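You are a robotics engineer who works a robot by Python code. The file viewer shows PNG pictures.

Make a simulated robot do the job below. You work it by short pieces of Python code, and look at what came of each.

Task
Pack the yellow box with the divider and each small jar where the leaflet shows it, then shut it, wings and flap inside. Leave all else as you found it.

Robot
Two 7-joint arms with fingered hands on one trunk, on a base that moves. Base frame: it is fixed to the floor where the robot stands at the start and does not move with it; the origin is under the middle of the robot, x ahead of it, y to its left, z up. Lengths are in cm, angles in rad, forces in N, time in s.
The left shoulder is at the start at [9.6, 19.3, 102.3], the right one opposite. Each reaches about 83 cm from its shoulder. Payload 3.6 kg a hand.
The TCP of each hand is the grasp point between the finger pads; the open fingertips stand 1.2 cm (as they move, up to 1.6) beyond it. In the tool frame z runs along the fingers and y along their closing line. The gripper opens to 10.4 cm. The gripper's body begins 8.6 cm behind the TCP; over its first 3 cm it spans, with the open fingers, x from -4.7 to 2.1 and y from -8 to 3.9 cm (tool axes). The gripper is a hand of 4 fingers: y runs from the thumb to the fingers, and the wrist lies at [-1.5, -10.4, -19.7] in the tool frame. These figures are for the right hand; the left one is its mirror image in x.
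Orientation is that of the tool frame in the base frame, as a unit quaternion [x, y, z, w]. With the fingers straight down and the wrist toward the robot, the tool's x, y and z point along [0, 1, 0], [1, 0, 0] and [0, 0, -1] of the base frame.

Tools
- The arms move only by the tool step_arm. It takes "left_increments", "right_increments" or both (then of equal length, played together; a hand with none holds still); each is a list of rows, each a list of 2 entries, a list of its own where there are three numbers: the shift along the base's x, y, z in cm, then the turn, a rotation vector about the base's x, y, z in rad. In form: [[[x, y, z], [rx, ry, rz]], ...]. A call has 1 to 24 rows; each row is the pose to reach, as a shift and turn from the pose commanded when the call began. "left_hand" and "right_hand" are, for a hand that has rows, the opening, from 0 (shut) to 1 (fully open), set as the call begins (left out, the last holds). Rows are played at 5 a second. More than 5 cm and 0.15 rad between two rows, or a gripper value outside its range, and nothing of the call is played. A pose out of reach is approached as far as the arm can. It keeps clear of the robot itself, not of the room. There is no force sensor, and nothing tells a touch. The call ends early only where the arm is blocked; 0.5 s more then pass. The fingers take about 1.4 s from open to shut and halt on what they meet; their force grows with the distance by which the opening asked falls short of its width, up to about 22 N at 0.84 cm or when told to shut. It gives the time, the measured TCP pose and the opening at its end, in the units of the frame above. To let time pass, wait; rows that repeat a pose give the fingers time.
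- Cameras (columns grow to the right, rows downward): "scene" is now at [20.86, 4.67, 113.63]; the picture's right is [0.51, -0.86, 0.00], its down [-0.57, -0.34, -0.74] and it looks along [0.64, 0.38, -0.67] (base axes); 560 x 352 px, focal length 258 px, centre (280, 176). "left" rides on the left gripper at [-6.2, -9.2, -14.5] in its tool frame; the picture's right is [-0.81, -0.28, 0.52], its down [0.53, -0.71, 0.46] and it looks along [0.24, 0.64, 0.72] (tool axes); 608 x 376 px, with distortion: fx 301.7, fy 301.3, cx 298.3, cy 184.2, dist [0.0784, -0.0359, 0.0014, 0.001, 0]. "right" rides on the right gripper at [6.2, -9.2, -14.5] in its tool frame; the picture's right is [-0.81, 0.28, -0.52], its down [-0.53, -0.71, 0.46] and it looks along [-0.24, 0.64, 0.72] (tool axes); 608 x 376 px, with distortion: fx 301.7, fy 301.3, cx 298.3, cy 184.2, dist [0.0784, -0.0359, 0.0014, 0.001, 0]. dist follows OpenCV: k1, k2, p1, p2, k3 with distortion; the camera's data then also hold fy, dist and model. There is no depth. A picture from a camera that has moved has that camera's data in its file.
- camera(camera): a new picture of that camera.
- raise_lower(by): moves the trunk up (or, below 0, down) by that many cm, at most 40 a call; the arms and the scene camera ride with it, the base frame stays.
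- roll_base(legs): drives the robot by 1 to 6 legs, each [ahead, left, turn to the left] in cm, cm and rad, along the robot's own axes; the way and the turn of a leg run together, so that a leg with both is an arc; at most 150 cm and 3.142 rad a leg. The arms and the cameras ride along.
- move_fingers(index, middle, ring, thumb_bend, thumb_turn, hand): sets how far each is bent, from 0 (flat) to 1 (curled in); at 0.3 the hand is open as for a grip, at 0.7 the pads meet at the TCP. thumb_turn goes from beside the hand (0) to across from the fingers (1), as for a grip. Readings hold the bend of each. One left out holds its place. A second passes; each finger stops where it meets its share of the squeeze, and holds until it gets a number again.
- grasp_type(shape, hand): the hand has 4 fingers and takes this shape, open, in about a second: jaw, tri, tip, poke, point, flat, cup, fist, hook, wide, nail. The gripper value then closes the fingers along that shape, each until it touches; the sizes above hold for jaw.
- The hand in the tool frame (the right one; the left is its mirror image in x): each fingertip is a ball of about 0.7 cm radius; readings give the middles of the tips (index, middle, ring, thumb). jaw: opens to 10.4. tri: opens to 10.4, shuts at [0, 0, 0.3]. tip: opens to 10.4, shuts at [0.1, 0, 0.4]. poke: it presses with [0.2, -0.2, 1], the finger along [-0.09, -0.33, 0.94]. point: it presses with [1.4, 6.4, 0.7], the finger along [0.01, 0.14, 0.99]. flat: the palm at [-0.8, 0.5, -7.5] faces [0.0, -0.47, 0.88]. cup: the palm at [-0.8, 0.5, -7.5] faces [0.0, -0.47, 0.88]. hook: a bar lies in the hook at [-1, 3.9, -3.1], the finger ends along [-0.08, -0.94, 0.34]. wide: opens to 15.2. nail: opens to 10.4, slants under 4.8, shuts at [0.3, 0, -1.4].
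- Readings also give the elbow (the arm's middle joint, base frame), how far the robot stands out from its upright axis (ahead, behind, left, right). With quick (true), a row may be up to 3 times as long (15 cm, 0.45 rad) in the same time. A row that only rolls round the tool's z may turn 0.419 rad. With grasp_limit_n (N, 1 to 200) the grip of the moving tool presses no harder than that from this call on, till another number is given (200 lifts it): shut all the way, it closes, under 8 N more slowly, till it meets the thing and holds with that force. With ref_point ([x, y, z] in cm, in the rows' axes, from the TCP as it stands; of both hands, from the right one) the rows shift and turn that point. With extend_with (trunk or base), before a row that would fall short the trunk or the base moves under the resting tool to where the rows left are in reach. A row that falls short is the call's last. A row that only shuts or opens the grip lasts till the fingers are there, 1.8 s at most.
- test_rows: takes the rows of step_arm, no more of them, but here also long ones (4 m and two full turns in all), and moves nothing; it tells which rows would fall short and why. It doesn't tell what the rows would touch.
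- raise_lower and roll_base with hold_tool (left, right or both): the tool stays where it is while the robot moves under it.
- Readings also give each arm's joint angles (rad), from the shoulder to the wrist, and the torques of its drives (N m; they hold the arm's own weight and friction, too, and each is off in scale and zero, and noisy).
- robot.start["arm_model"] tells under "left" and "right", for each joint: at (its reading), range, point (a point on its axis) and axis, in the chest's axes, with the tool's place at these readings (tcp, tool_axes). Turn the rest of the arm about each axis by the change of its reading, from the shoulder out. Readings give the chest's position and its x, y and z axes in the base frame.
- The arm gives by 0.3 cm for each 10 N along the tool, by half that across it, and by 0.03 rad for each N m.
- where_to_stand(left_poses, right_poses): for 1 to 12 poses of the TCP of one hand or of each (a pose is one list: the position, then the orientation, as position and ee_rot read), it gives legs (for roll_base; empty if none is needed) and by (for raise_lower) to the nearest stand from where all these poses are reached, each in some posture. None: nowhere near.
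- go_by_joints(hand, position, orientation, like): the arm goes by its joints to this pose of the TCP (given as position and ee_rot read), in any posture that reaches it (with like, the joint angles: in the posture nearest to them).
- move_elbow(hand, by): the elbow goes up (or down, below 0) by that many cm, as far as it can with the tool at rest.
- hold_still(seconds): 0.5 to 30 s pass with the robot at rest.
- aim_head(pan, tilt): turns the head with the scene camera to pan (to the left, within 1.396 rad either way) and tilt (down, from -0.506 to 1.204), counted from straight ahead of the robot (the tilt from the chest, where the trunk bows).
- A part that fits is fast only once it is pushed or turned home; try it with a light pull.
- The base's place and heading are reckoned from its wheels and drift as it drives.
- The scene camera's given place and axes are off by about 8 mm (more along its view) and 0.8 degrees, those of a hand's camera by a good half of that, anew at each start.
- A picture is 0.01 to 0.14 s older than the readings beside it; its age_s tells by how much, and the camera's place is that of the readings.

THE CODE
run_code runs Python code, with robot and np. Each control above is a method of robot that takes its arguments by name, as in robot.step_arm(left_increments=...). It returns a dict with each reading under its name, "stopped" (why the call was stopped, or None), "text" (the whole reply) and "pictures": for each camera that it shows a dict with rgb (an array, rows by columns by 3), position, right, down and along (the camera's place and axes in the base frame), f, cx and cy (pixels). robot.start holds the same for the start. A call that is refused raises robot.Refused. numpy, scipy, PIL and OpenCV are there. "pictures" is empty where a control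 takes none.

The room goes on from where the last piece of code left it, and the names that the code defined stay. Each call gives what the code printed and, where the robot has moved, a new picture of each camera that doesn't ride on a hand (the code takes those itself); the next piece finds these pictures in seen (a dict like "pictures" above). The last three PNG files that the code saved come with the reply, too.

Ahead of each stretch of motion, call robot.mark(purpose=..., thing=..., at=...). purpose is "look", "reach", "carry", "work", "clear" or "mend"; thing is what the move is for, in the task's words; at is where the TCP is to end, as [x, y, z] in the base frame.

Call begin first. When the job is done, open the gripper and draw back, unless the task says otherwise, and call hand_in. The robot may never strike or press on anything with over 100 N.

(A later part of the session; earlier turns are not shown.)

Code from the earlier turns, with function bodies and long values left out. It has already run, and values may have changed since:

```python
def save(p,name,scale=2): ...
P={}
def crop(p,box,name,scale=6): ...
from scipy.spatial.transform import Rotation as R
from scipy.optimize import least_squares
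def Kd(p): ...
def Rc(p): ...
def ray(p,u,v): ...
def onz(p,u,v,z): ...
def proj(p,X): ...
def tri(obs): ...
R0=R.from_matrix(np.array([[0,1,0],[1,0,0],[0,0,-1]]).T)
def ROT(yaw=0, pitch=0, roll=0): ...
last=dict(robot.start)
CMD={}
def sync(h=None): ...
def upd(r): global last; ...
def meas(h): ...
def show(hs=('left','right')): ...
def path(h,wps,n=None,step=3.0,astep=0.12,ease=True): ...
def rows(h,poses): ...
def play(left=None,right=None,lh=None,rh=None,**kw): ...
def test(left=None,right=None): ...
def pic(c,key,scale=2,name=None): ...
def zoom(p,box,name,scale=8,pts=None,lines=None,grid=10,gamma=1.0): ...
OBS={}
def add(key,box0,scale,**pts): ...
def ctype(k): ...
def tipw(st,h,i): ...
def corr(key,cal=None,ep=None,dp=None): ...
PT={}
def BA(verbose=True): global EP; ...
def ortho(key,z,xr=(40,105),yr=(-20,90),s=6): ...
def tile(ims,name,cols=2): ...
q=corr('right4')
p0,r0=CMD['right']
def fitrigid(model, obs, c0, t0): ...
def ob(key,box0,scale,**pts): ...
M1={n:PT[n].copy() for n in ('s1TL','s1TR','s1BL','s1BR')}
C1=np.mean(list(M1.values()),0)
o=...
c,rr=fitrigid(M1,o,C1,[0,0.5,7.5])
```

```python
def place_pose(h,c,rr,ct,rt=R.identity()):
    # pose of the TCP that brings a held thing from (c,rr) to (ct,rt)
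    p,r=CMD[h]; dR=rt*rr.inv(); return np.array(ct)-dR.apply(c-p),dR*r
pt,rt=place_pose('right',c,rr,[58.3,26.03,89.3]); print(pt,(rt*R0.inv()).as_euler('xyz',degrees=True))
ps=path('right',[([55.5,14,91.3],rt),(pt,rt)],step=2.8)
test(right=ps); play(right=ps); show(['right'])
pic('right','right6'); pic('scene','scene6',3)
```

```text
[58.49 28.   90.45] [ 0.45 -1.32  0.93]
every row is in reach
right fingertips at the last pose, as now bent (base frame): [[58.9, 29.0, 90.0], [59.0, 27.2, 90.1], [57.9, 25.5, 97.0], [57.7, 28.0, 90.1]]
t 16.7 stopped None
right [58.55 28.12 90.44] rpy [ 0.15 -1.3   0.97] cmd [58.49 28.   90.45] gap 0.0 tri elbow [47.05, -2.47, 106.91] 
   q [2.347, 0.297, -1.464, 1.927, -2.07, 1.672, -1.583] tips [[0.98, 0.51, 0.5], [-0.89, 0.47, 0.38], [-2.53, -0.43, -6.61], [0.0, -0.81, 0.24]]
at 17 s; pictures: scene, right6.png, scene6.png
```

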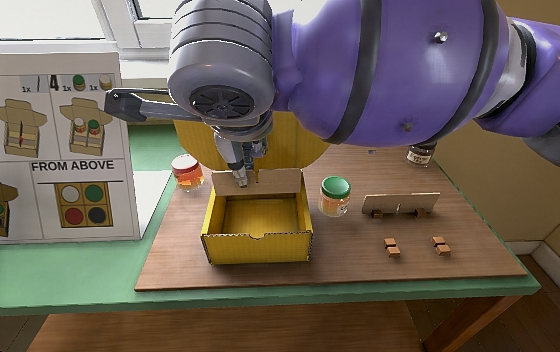

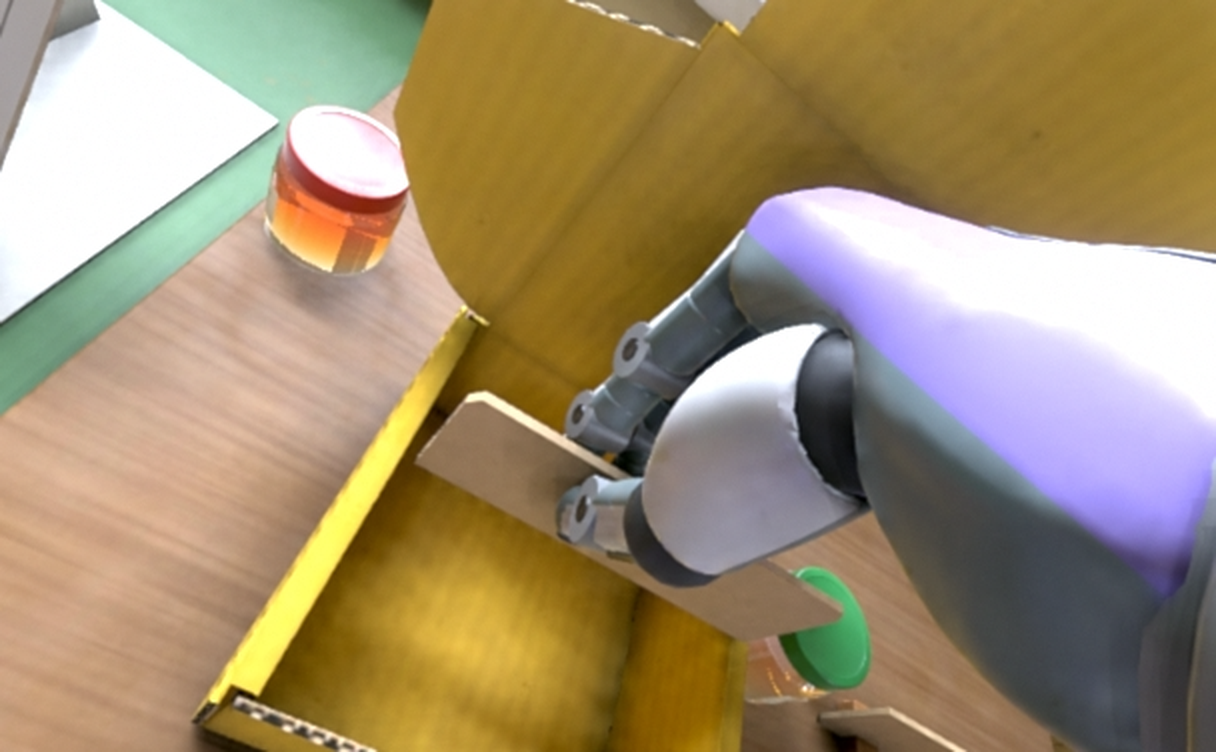

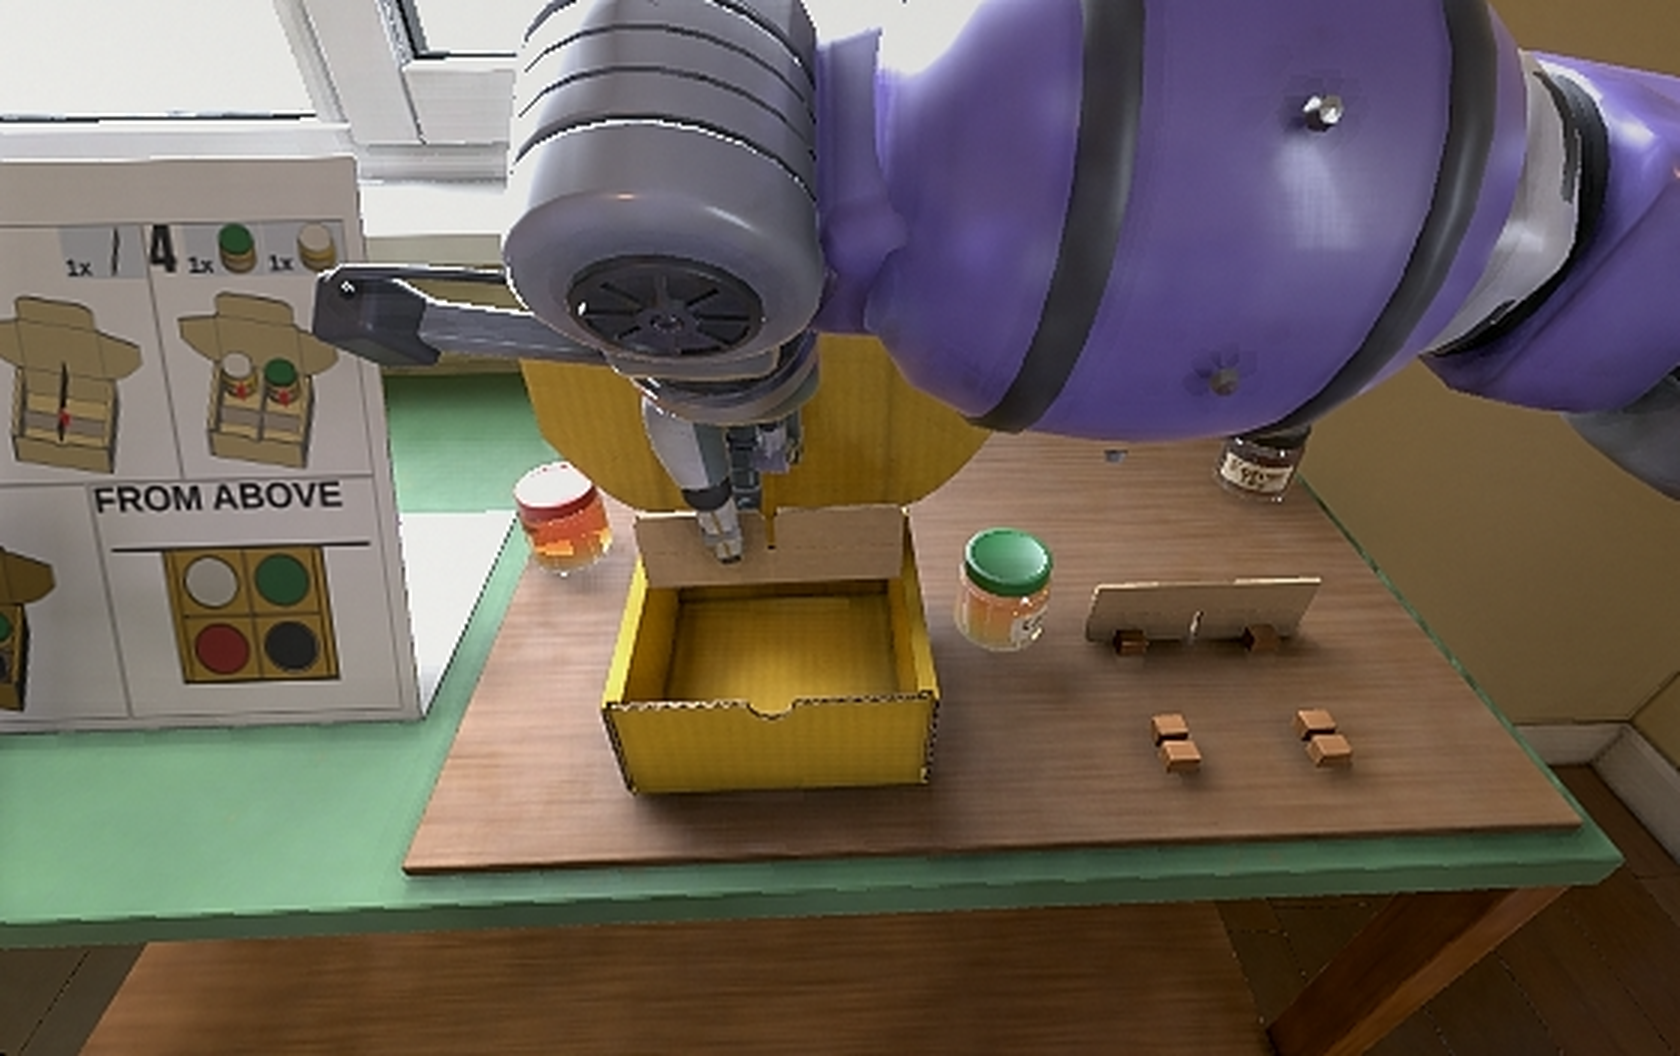

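```python
zoom(P['right6'],(85,0,440,376),'a.png',4)
zoom(P['scene6'],(190,150,330,275),'b.png',9)
```

```text
at 17 s; pictures: a.png, b.png
```

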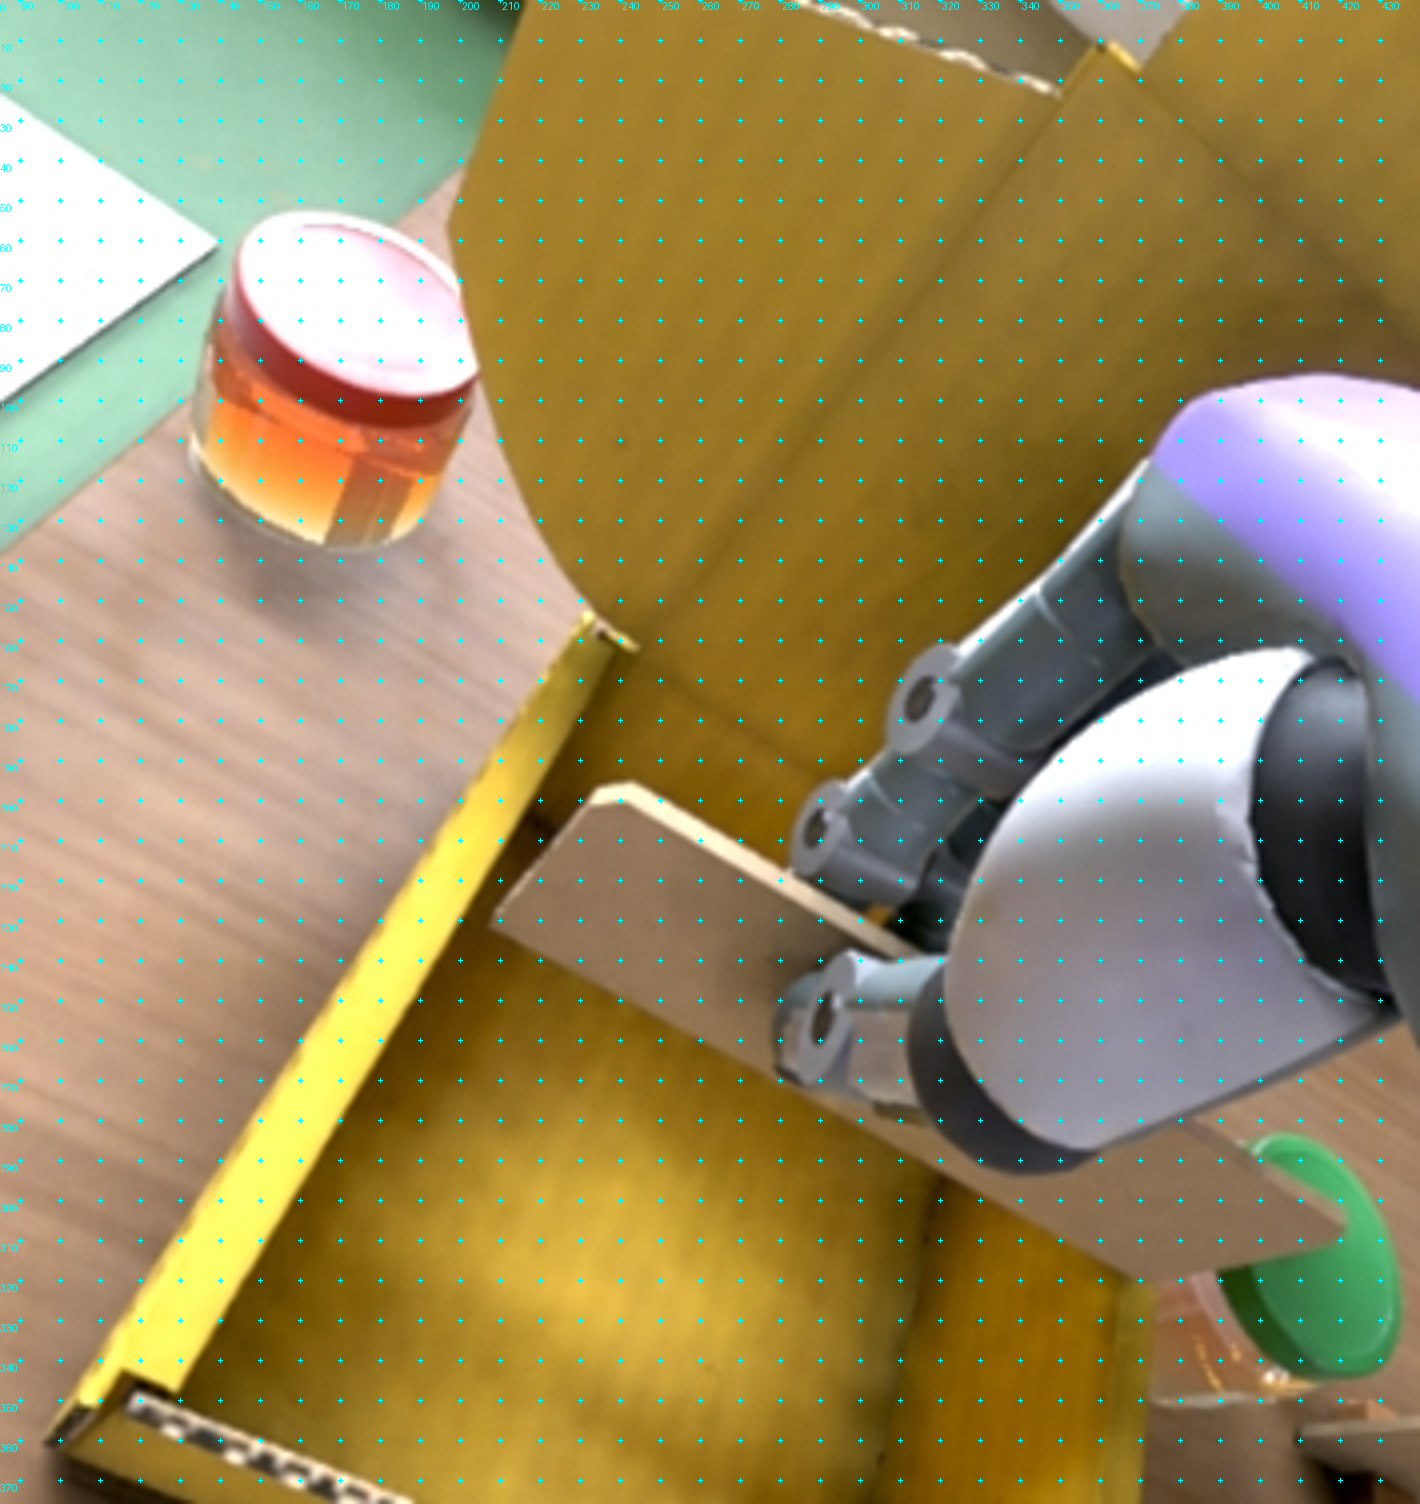

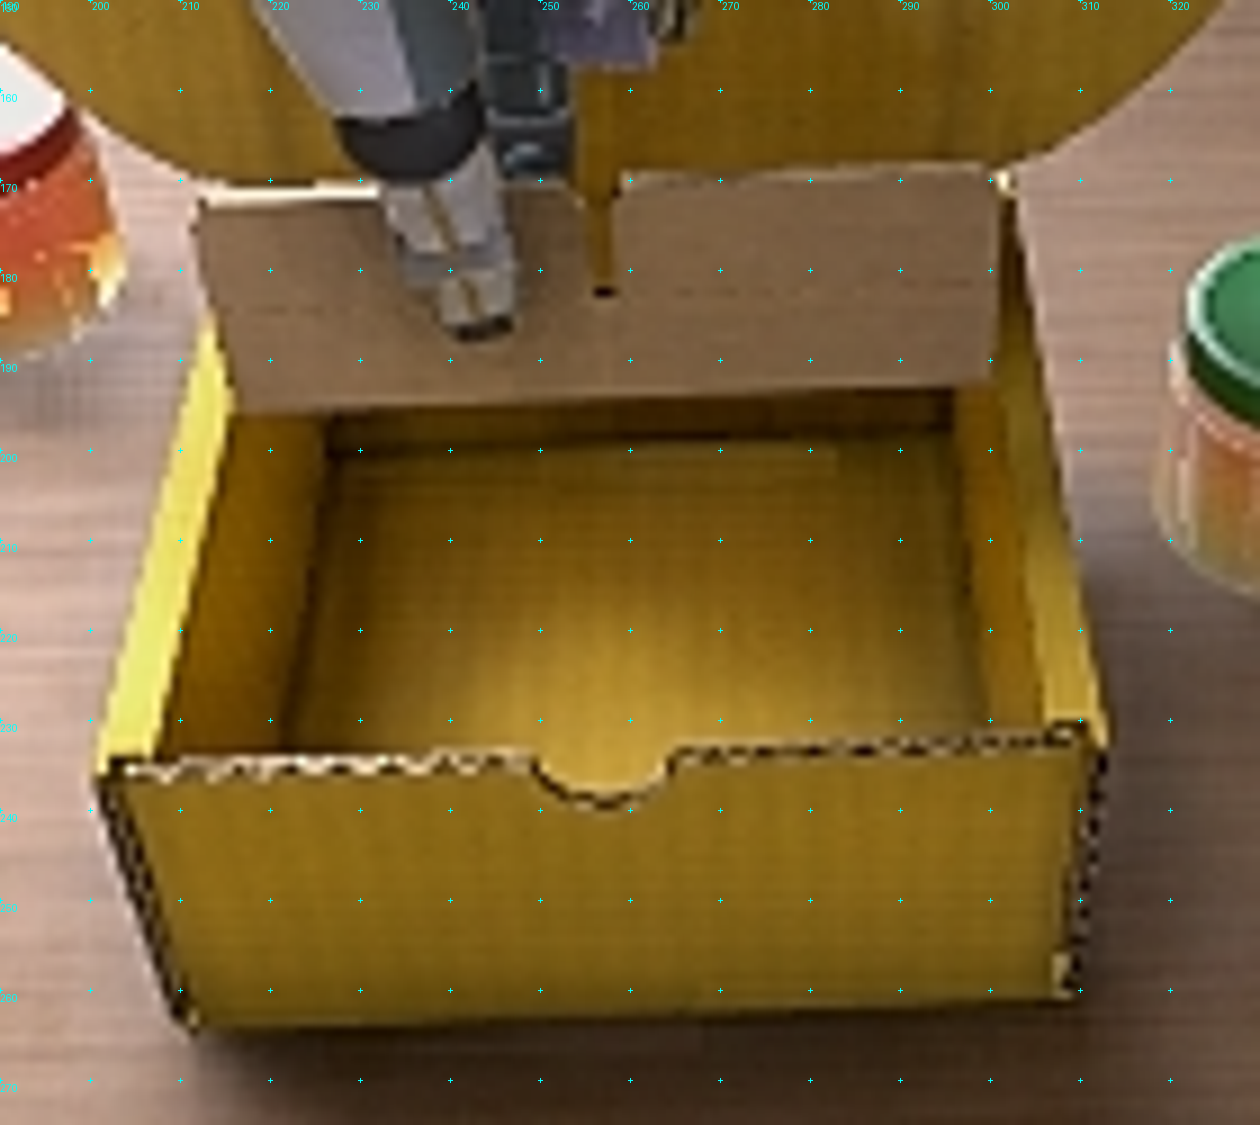

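```python
add('right6',(85,0),4,hingeL=(638,650),wLbo=(585,610),wLfi=(180,1395),wLfo=(75,1400),wingLk=(448,228),lidTL=(1103,42),red=(362,303),leafFoot=(220,243),a6BL=(489,926),a6BR=(1135,1281),a6TL=(630,793),a6TR=(1347,1220))
add('scene6',(190,150),9,floorBL=(327,458),floorBR=(952,430),wLfi=(155,757),wRfi=(1050,722),wLfo=(100,760),wRfo=(1106,745),fbl=(193,1030),fbr=(1060,997),notchL=(533,760),notchR=(675,752),a6BL=(237,415),a6BR=(991,381),a6TL=(222,192),a6TR=(980,168),wRbo=(1016,175))
add('scene6',(0,0),3,boardFL=(402,868),boardFR=(1581,823),leafBR=(421,717),leafFoot=(513,511),green=(1007,555),s2TL=(1097,585),s2TR=(1320,579))
del OBS['right6','wLfo']
BA(False)
for n in ('a6TL','a6TR','a6BL','a6BR','wLfi','wRfi','floorBL','floorBR','hingeL','hingeR','wLbo','wRbo','notchL','notchR','boardFL','fbl','s1BL','red','leafFoot'): print(n,PT[n])
q=corr('right6'); s6=corr('scene6')
print('L inner edge',[onz(q,85+X/4,Y/4,PT['wLfi'][2]) for X,Y in ((182,1390),(410,990),(520,805))])
print('R inner edge',[onz(q,85+X/4,Y/4,PT['wLfi'][2]) for X,Y in ((1120,1300),(1102,1490))])
print('scene L',[onz(s6,190+X/9,150+Y/9,PT['wLfi'][2]) for X,Y in ((157,755),(195,590),(232,425))])
print('scene R',[onz(s6,190+X/9,150+Y/9,PT['wLfi'][2]) for X,Y in ((1045,720),(1020,520),(997,350))])
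M1={n:PT[n].copy() for n in ('s1TL','s1TR','s1BL','s1BR')}; C1=np.mean(list(M1.values()),0)
o=[(k,'s1'+n[2:],*OBS[k,n]) for k,n in OBS if n.startswith('a6')]
c,rr=fitrigid(M1,o,C1,[5,25,8])
```

```text
rms 0.5102005793192153 EP [-0.11  0.1  -0.15]
scene [ 0.18 -0.34 -0.57  0.75  0.47  0.44] +- [0.19 0.15 0.21 0.18 0.2  0.13]
left [ 0.22  0.1  -0.5   0.26 -0.22  0.54] +- [0.19 0.18 0.24 0.25 0.22 0.22]
right [-0.08  0.07  0.47 -0.07  0.41 -0.23] +- [0.1  0.09 0.24 0.17 0.2  0.15]
big {('right0', 's1slot'): [-1.7, -0.2], ('right2', 'Rtip1'): [1.3, 0.7]}
a6TL [58.56 32.17 91.24]
a6TR [58.57 19.85 91.86]
a6BL [58.19 32.47 86.81]
a6BR [58.56 19.49 86.98]
wLfi [51.52 32.64 86.18]
wRfi [51.88 18.99 86.21]
floorBL [64.58 32.71 79.51]
floorBR [65.22 19.46 79.51]
hingeL [65.1  32.73 86.15]
hingeR [65.45 19.6  86.18]
wLbo [65.17 33.93 86.15]
wRbo [65.53 18.44 86.17]
notchL [51.34 26.9  86.08]
notchR [51.41 24.68 86.13]
boardFL [47.62 43.61 78.71]
fbl [51.18 33.23 79.15]
s1BL [53.26  7.44 79.06]
red [70.12 41.18 84.76]
leafFoot [75.48 46.91 78.47]
L inner edge [array([51.58, 32.65, 86.18]), array([57.  , 32.91, 86.18]), array([60.7 , 33.02, 86.18])]
R inner edge [array([58.49, 19.13, 86.18]), array([55.47, 19.05, 86.18])]
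scene L [array([51.44, 32.58, 86.18]), array([54.76, 32.64, 86.18]), array([58.59, 32.73, 86.18])]
scene R [array([51.92, 19.07, 86.18]), array([56.13, 19.11, 86.18]), array([60.36, 19.17, 86.18])]
centre [58.36 25.96 89.4 ] rot deg [0.53 0.7  0.78] sd [0.03 0.02 0.04] [0.26 0.39 0.21] res [ 0.3 -0.3  1.8  0.7  0.3  0.7 -1.8 -0.6 -0.8 -1.1  0.3  0.3 -2.  -0.1  1.   0.1]
at 17 s; pictures: none, as the robot has not moved
```

```python
p0,r0=CMD['right']; r1=R.from_euler('xyz',[-0.3,-0.5,-0.3],degrees=True)*r0
p1=np.array([p0[0]-0.05,p0[1]+0.03,82.5])
ps=path('right',[(p1+[0,0,6],r1),(p1+[0,0,1.0],r1)],step=1.3)+[(p1+[0,0,0.5],r1),(p1+[0,0,0.2],r1),(p1,r1)]
tq0=last['right_joint torques']
play(right=ps); show(['right']); print(tq0,last['right_joint torques'])
pic('right','right7'); pic('scene','scene7',3)
zoom(P['right7'],(85,0,440,376),'a.png',4,pts=[OBS['right6',n] for n in ('a6TL','a6TR','a6BL','a6BR')])
zoom(P['scene7'],(190,150,330,275),'b.png',9)
```

```text
t 18.9 stopped None
right [58.31 28.01 82.5 ] rpy [ 0.32 -1.95  0.48] cmd [58.44 28.03 82.5 ] gap 0.0 tri elbow [47.37, -2.43, 102.55] 
   q [2.222, 0.3, -1.593, 1.974, -2.244, 1.606, -1.484] tips [[0.93, 0.55, 0.47], [-0.89, 0.47, 0.38], [-2.53, -0.43, -6.61], [0.0, -0.81, 0.24]]
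[13.7, 1.18, 7.45, -1.39, -0.78, -0.17, 0.11] [13.03, 0.91, 6.51, -0.35, -0.72, -0.1, 0.1]
at 19 s; pictures: scene, scene7.png, a.png, b.png
```

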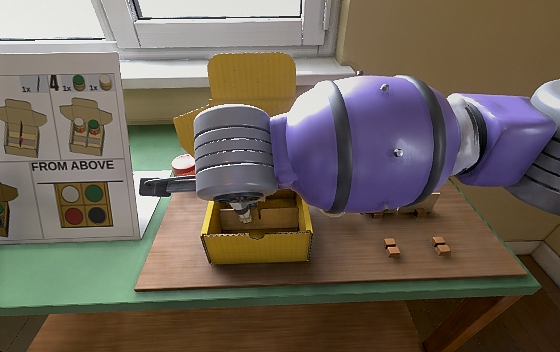

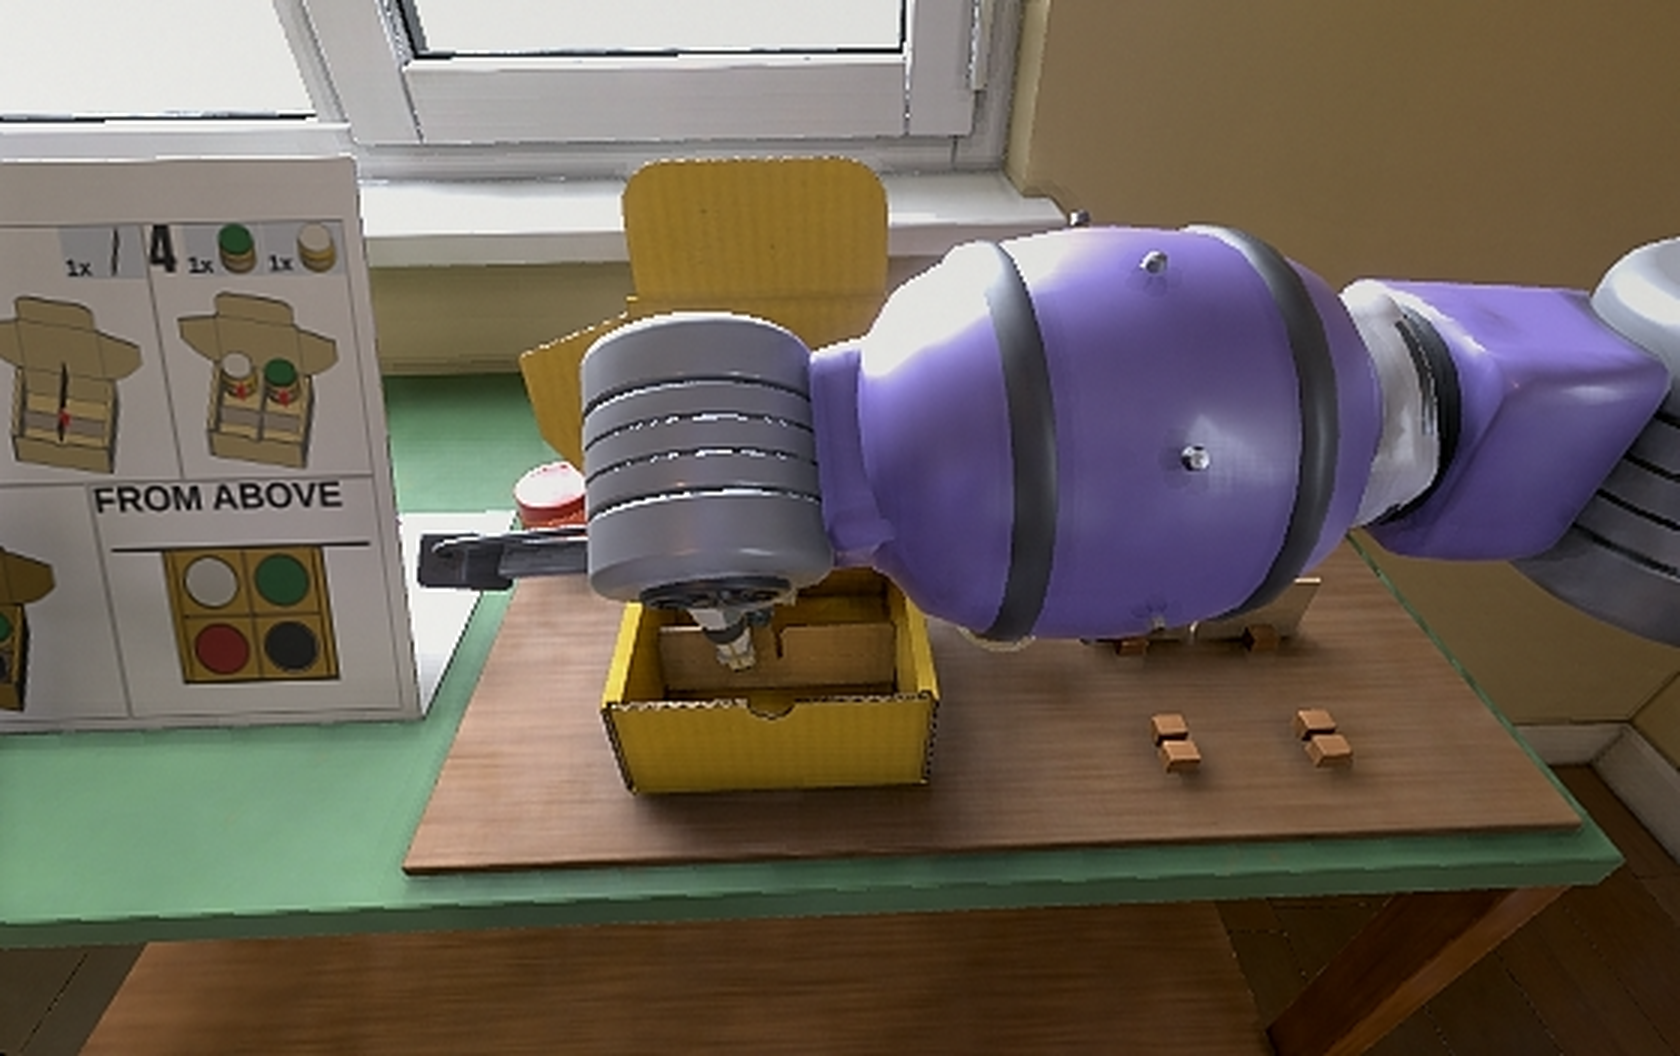

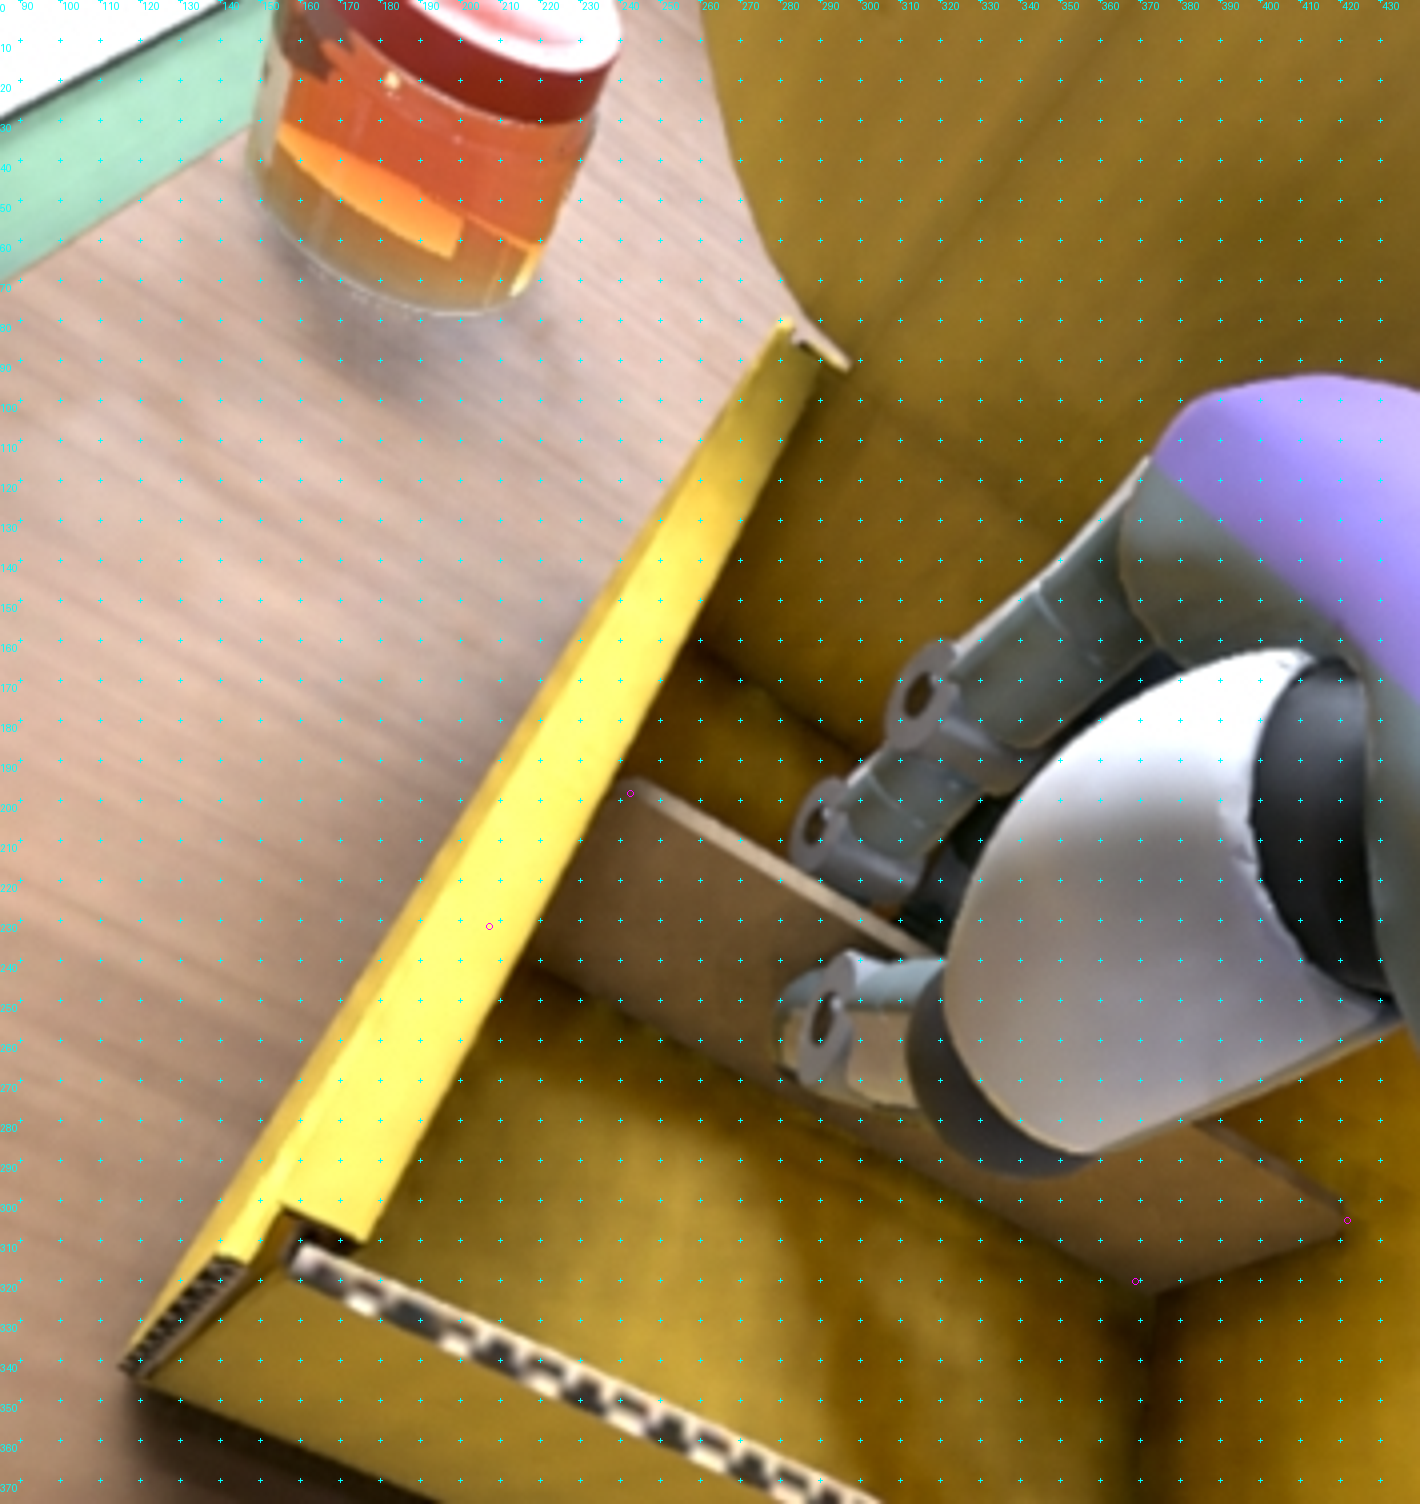

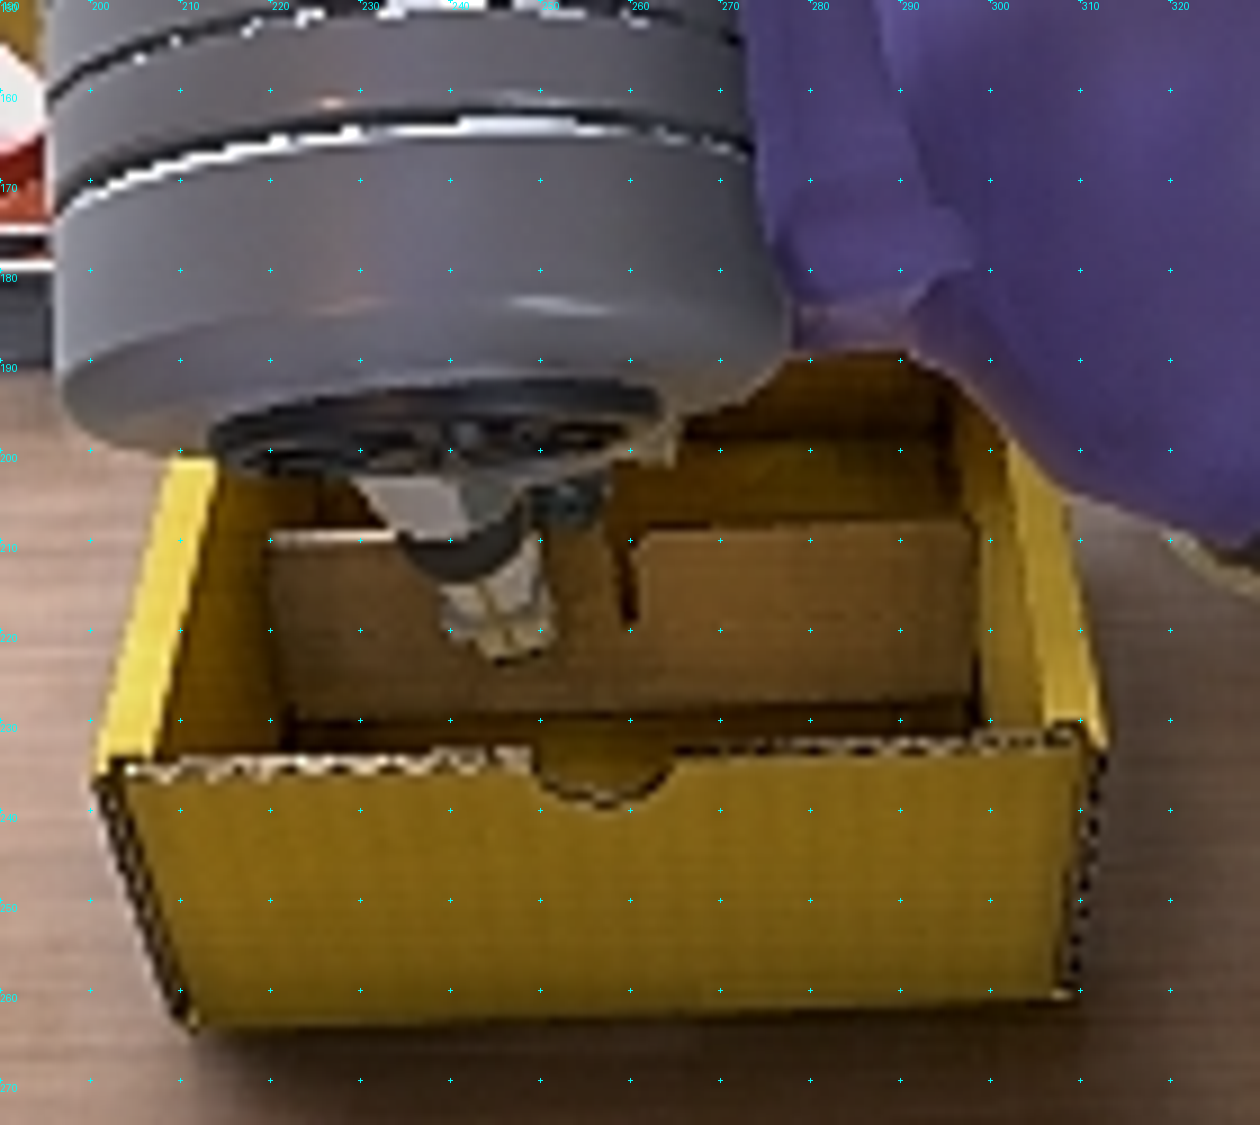

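```python
add('right7',(85,0),4,hingeL=(851,368),wLbo=(788,316),wLfi=(365,1243))
add('scene7',(190,150),9,floorBR=(950,430),wLfi=(155,757),wRfi=(1050,722),wLfo=(100,760),wRfo=(1106,745),fbl=(193,1030),fbr=(1060,997),notchL=(533,760),notchR=(675,752))
add('scene7',(0,0),3,boardFL=(402,868),boardFR=(1581,823),leafBR=(421,717))
BA(False)
o=ob('right7',(85,0),4,s1TL=(637,786),s1TR=(1350,1217),s1BR=(1147,1291))+ob('scene7',(190,150),9,s1TL=(279,538),s1TR=(957,521),s1BL=(283,721),s1BR=(976,695))
c,rr=fitrigid(M1,o,C1,[5,25,0])
for n in M1: print(n,rr.apply(M1[n]-C1)+c)
print(tri([(corr(k),u,v) for k,n,u,v in o if n=='s1TR']),tri([(corr(k),u,v) for k,n,u,v in o if n=='s1BR']),tri([(corr(k),u,v) for k,n,u,v in o if n=='s1TL']))
ln=[proj(corr('right7'),[rr.apply(M1[n]-C1)+c for n in ('s1TL','s1TR','s1BR','s1BL','s1TL')])]
zoom(P['right7'],(200,170,440,340),'a.png',6,lines=ln,gamma=0.6)
zoom(P['right7'],(200,170,440,340),'b.png',6,gamma=0.6)
```

```text
rms 0.5197651717141193 EP [-0.13  0.08 -0.15]
scene [ 0.17 -0.36 -0.59  0.73  0.46  0.47] +- [0.18 0.14 0.21 0.17 0.18 0.12]
left [ 0.14  0.15 -0.46  0.29 -0.24  0.58] +- [0.18 0.18 0.24 0.26 0.21 0.22]
right [-0.03  0.1   0.5   0.01  0.27 -0.22] +- [0.09 0.09 0.24 0.17 0.18 0.14]
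big {('right0', 's1slot'): [-1.7, -0.2]}
centre [58.   26.07 81.68] rot deg [0.86 2.33 0.27] sd [0.05 0.03 0.06] [0.33 0.54 0.32] res [-0.1  0.3 -0.3 -0.3  0.2  0.3 -1.  -0.1  1.  -0.1  0.5 -1.  -0.5  0.1]
s1TL [57.94 32.32 84.05]
s1TR [58.38 19.8  83.85]
s1BL [57.66 32.62 79.52]
s1BR [58.05 19.54 79.3 ]
(array([58.22, 19.99, 84.01]), [0.02, 0.02]) (array([58.15, 19.44, 79.18]), [0.02, 0.02]) (array([58.22, 32.26, 83.7 ]), [0.01, 0.01])
at 19 s; pictures: a.png, b.png
```

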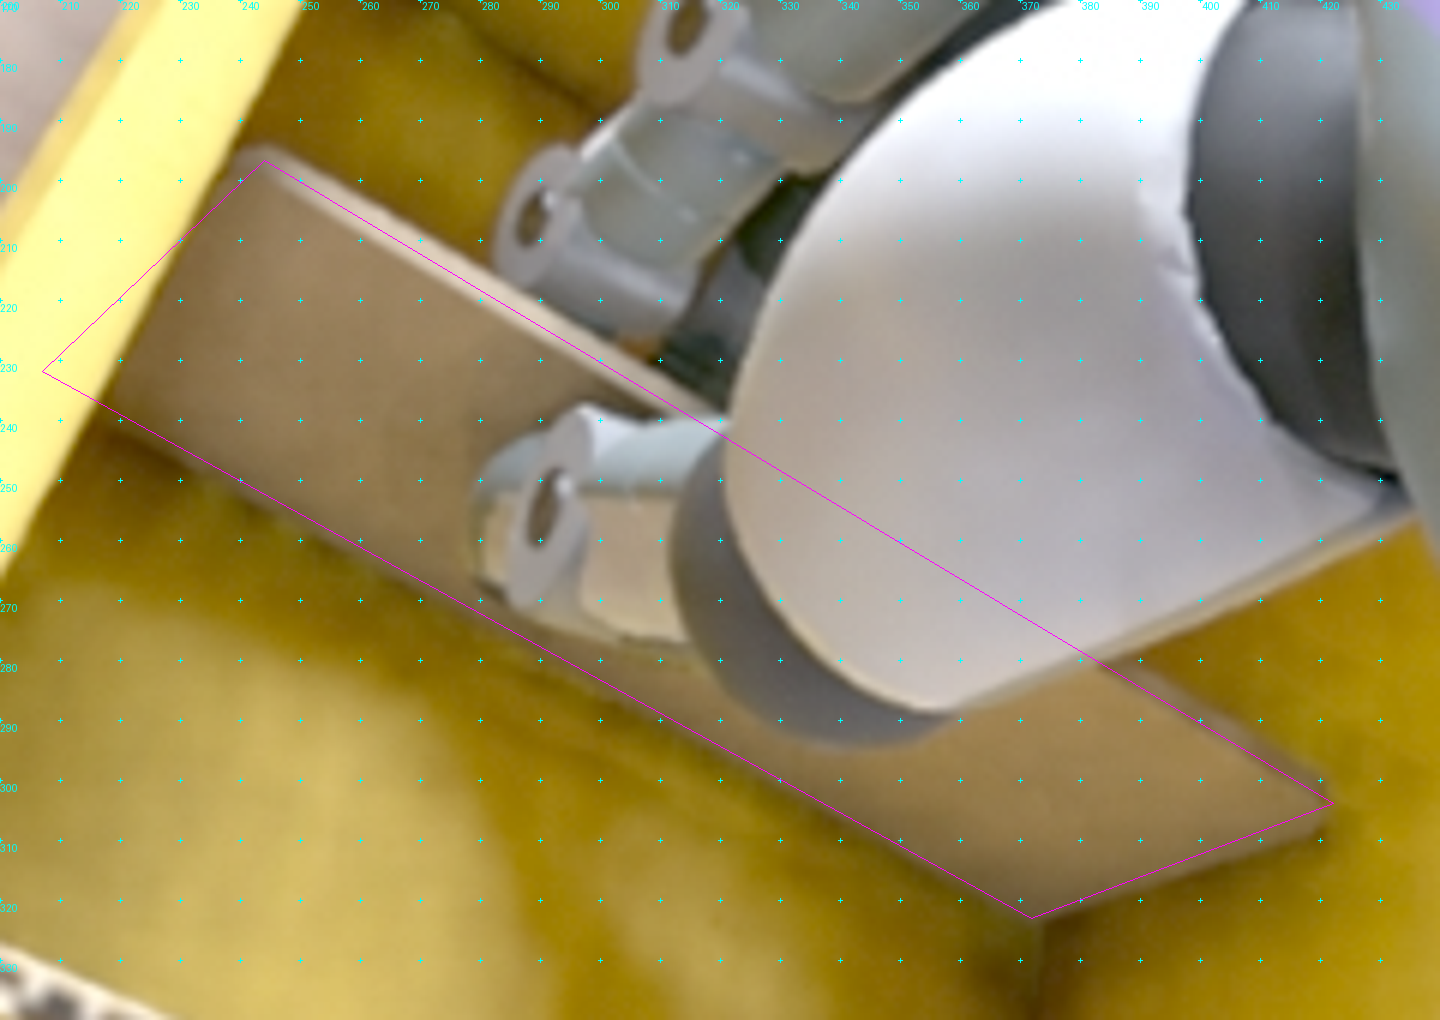

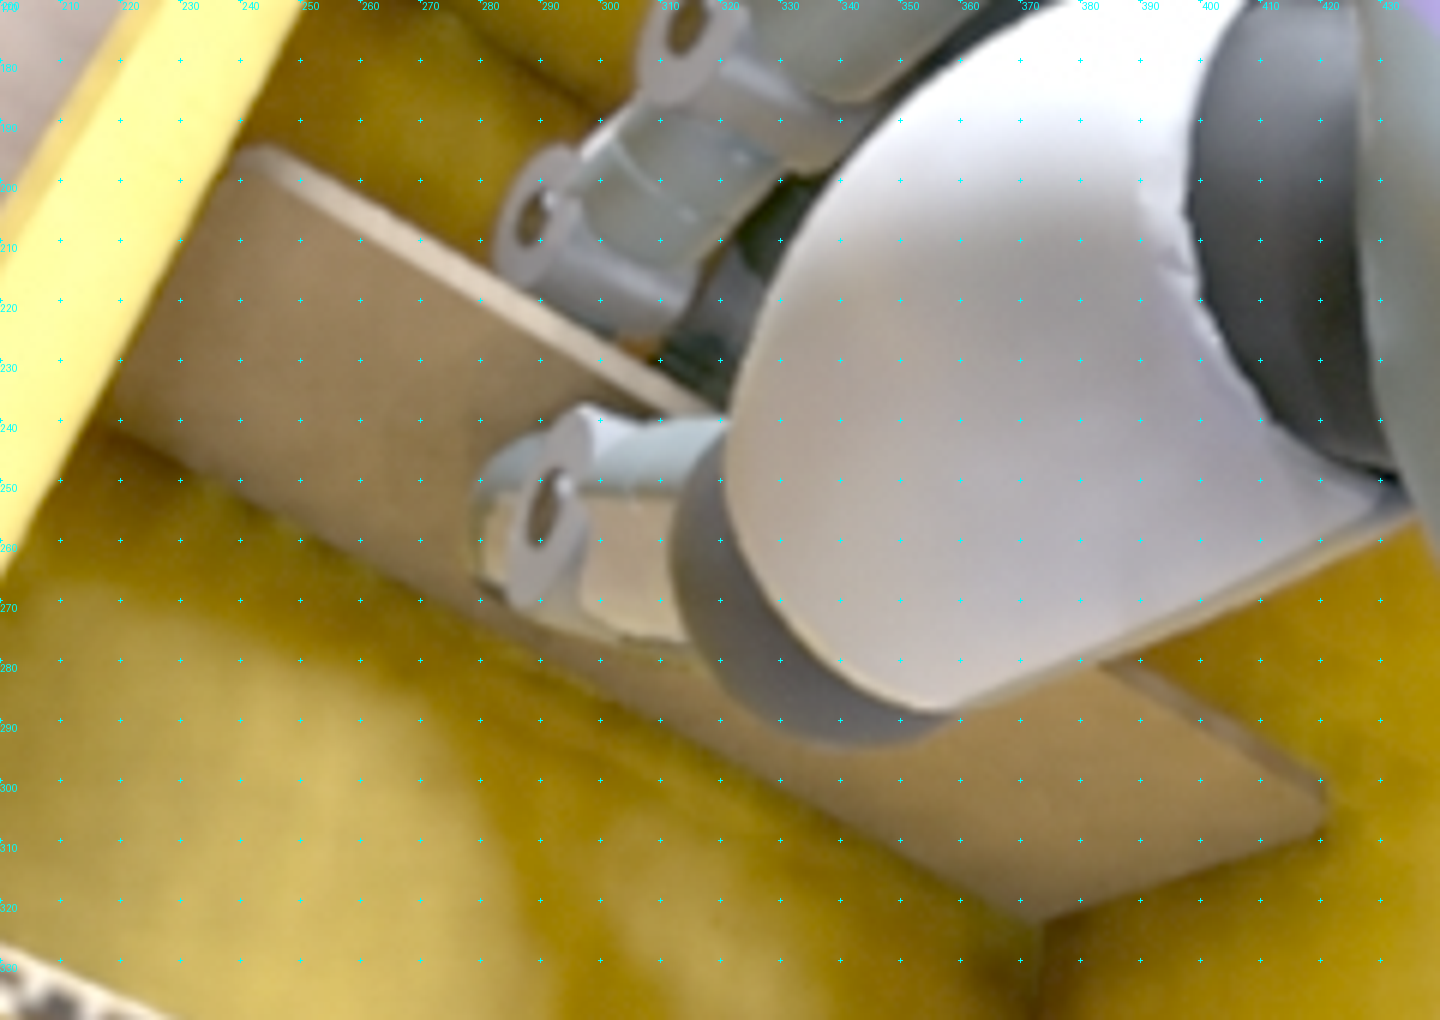

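```python
rr2=R.from_rotvec(np.radians([0.6,2.6,0.2]))
pt,rt=place_pose('right',c,rr2,[58.6,26.04,81.58]); p0,r0=CMD['right']; print(p0,pt)
play(right=[(p0+[0.05,0,0.3],r0),(pt+[0,0,0.35],rt),(pt+[0,0,0.12],rt),(pt,rt)]); show(['right']); print(last['right_joint torques'])
pic('right','right8'); pic('scene','scene8',3)
zoom(P['right8'],(200,170,440,340),'a.png',6,gamma=0.6)
zoom(P['scene8'],(190,180,330,275),'b.png',10,gamma=0.7)
zoom(P['right8'],(85,0,440,376),'c.png',4)
```

```text
[58.44 28.03 82.5 ] [59.01 28.01 82.4 ]
t 20.1 stopped None
right [58.92 28.03 82.77] rpy [-0.75 -4.45  0.6 ] cmd [59.01 28.01 82.4 ] gap 0.0 tri elbow [47.53, -2.22, 102.65] 
   q [2.227, 0.288, -1.616, 1.972, -2.292, 1.614, -1.473] tips [[0.93, 0.55, 0.47], [-0.89, 0.47, 0.38], [-2.53, -0.43, -6.61], [0.0, -0.81, 0.24]]
[13.08, 0.8, 6.01, -0.13, -0.45, 0.07, -0.03]
at 20 s; pictures: scene, a.png, b.png, c.png
```

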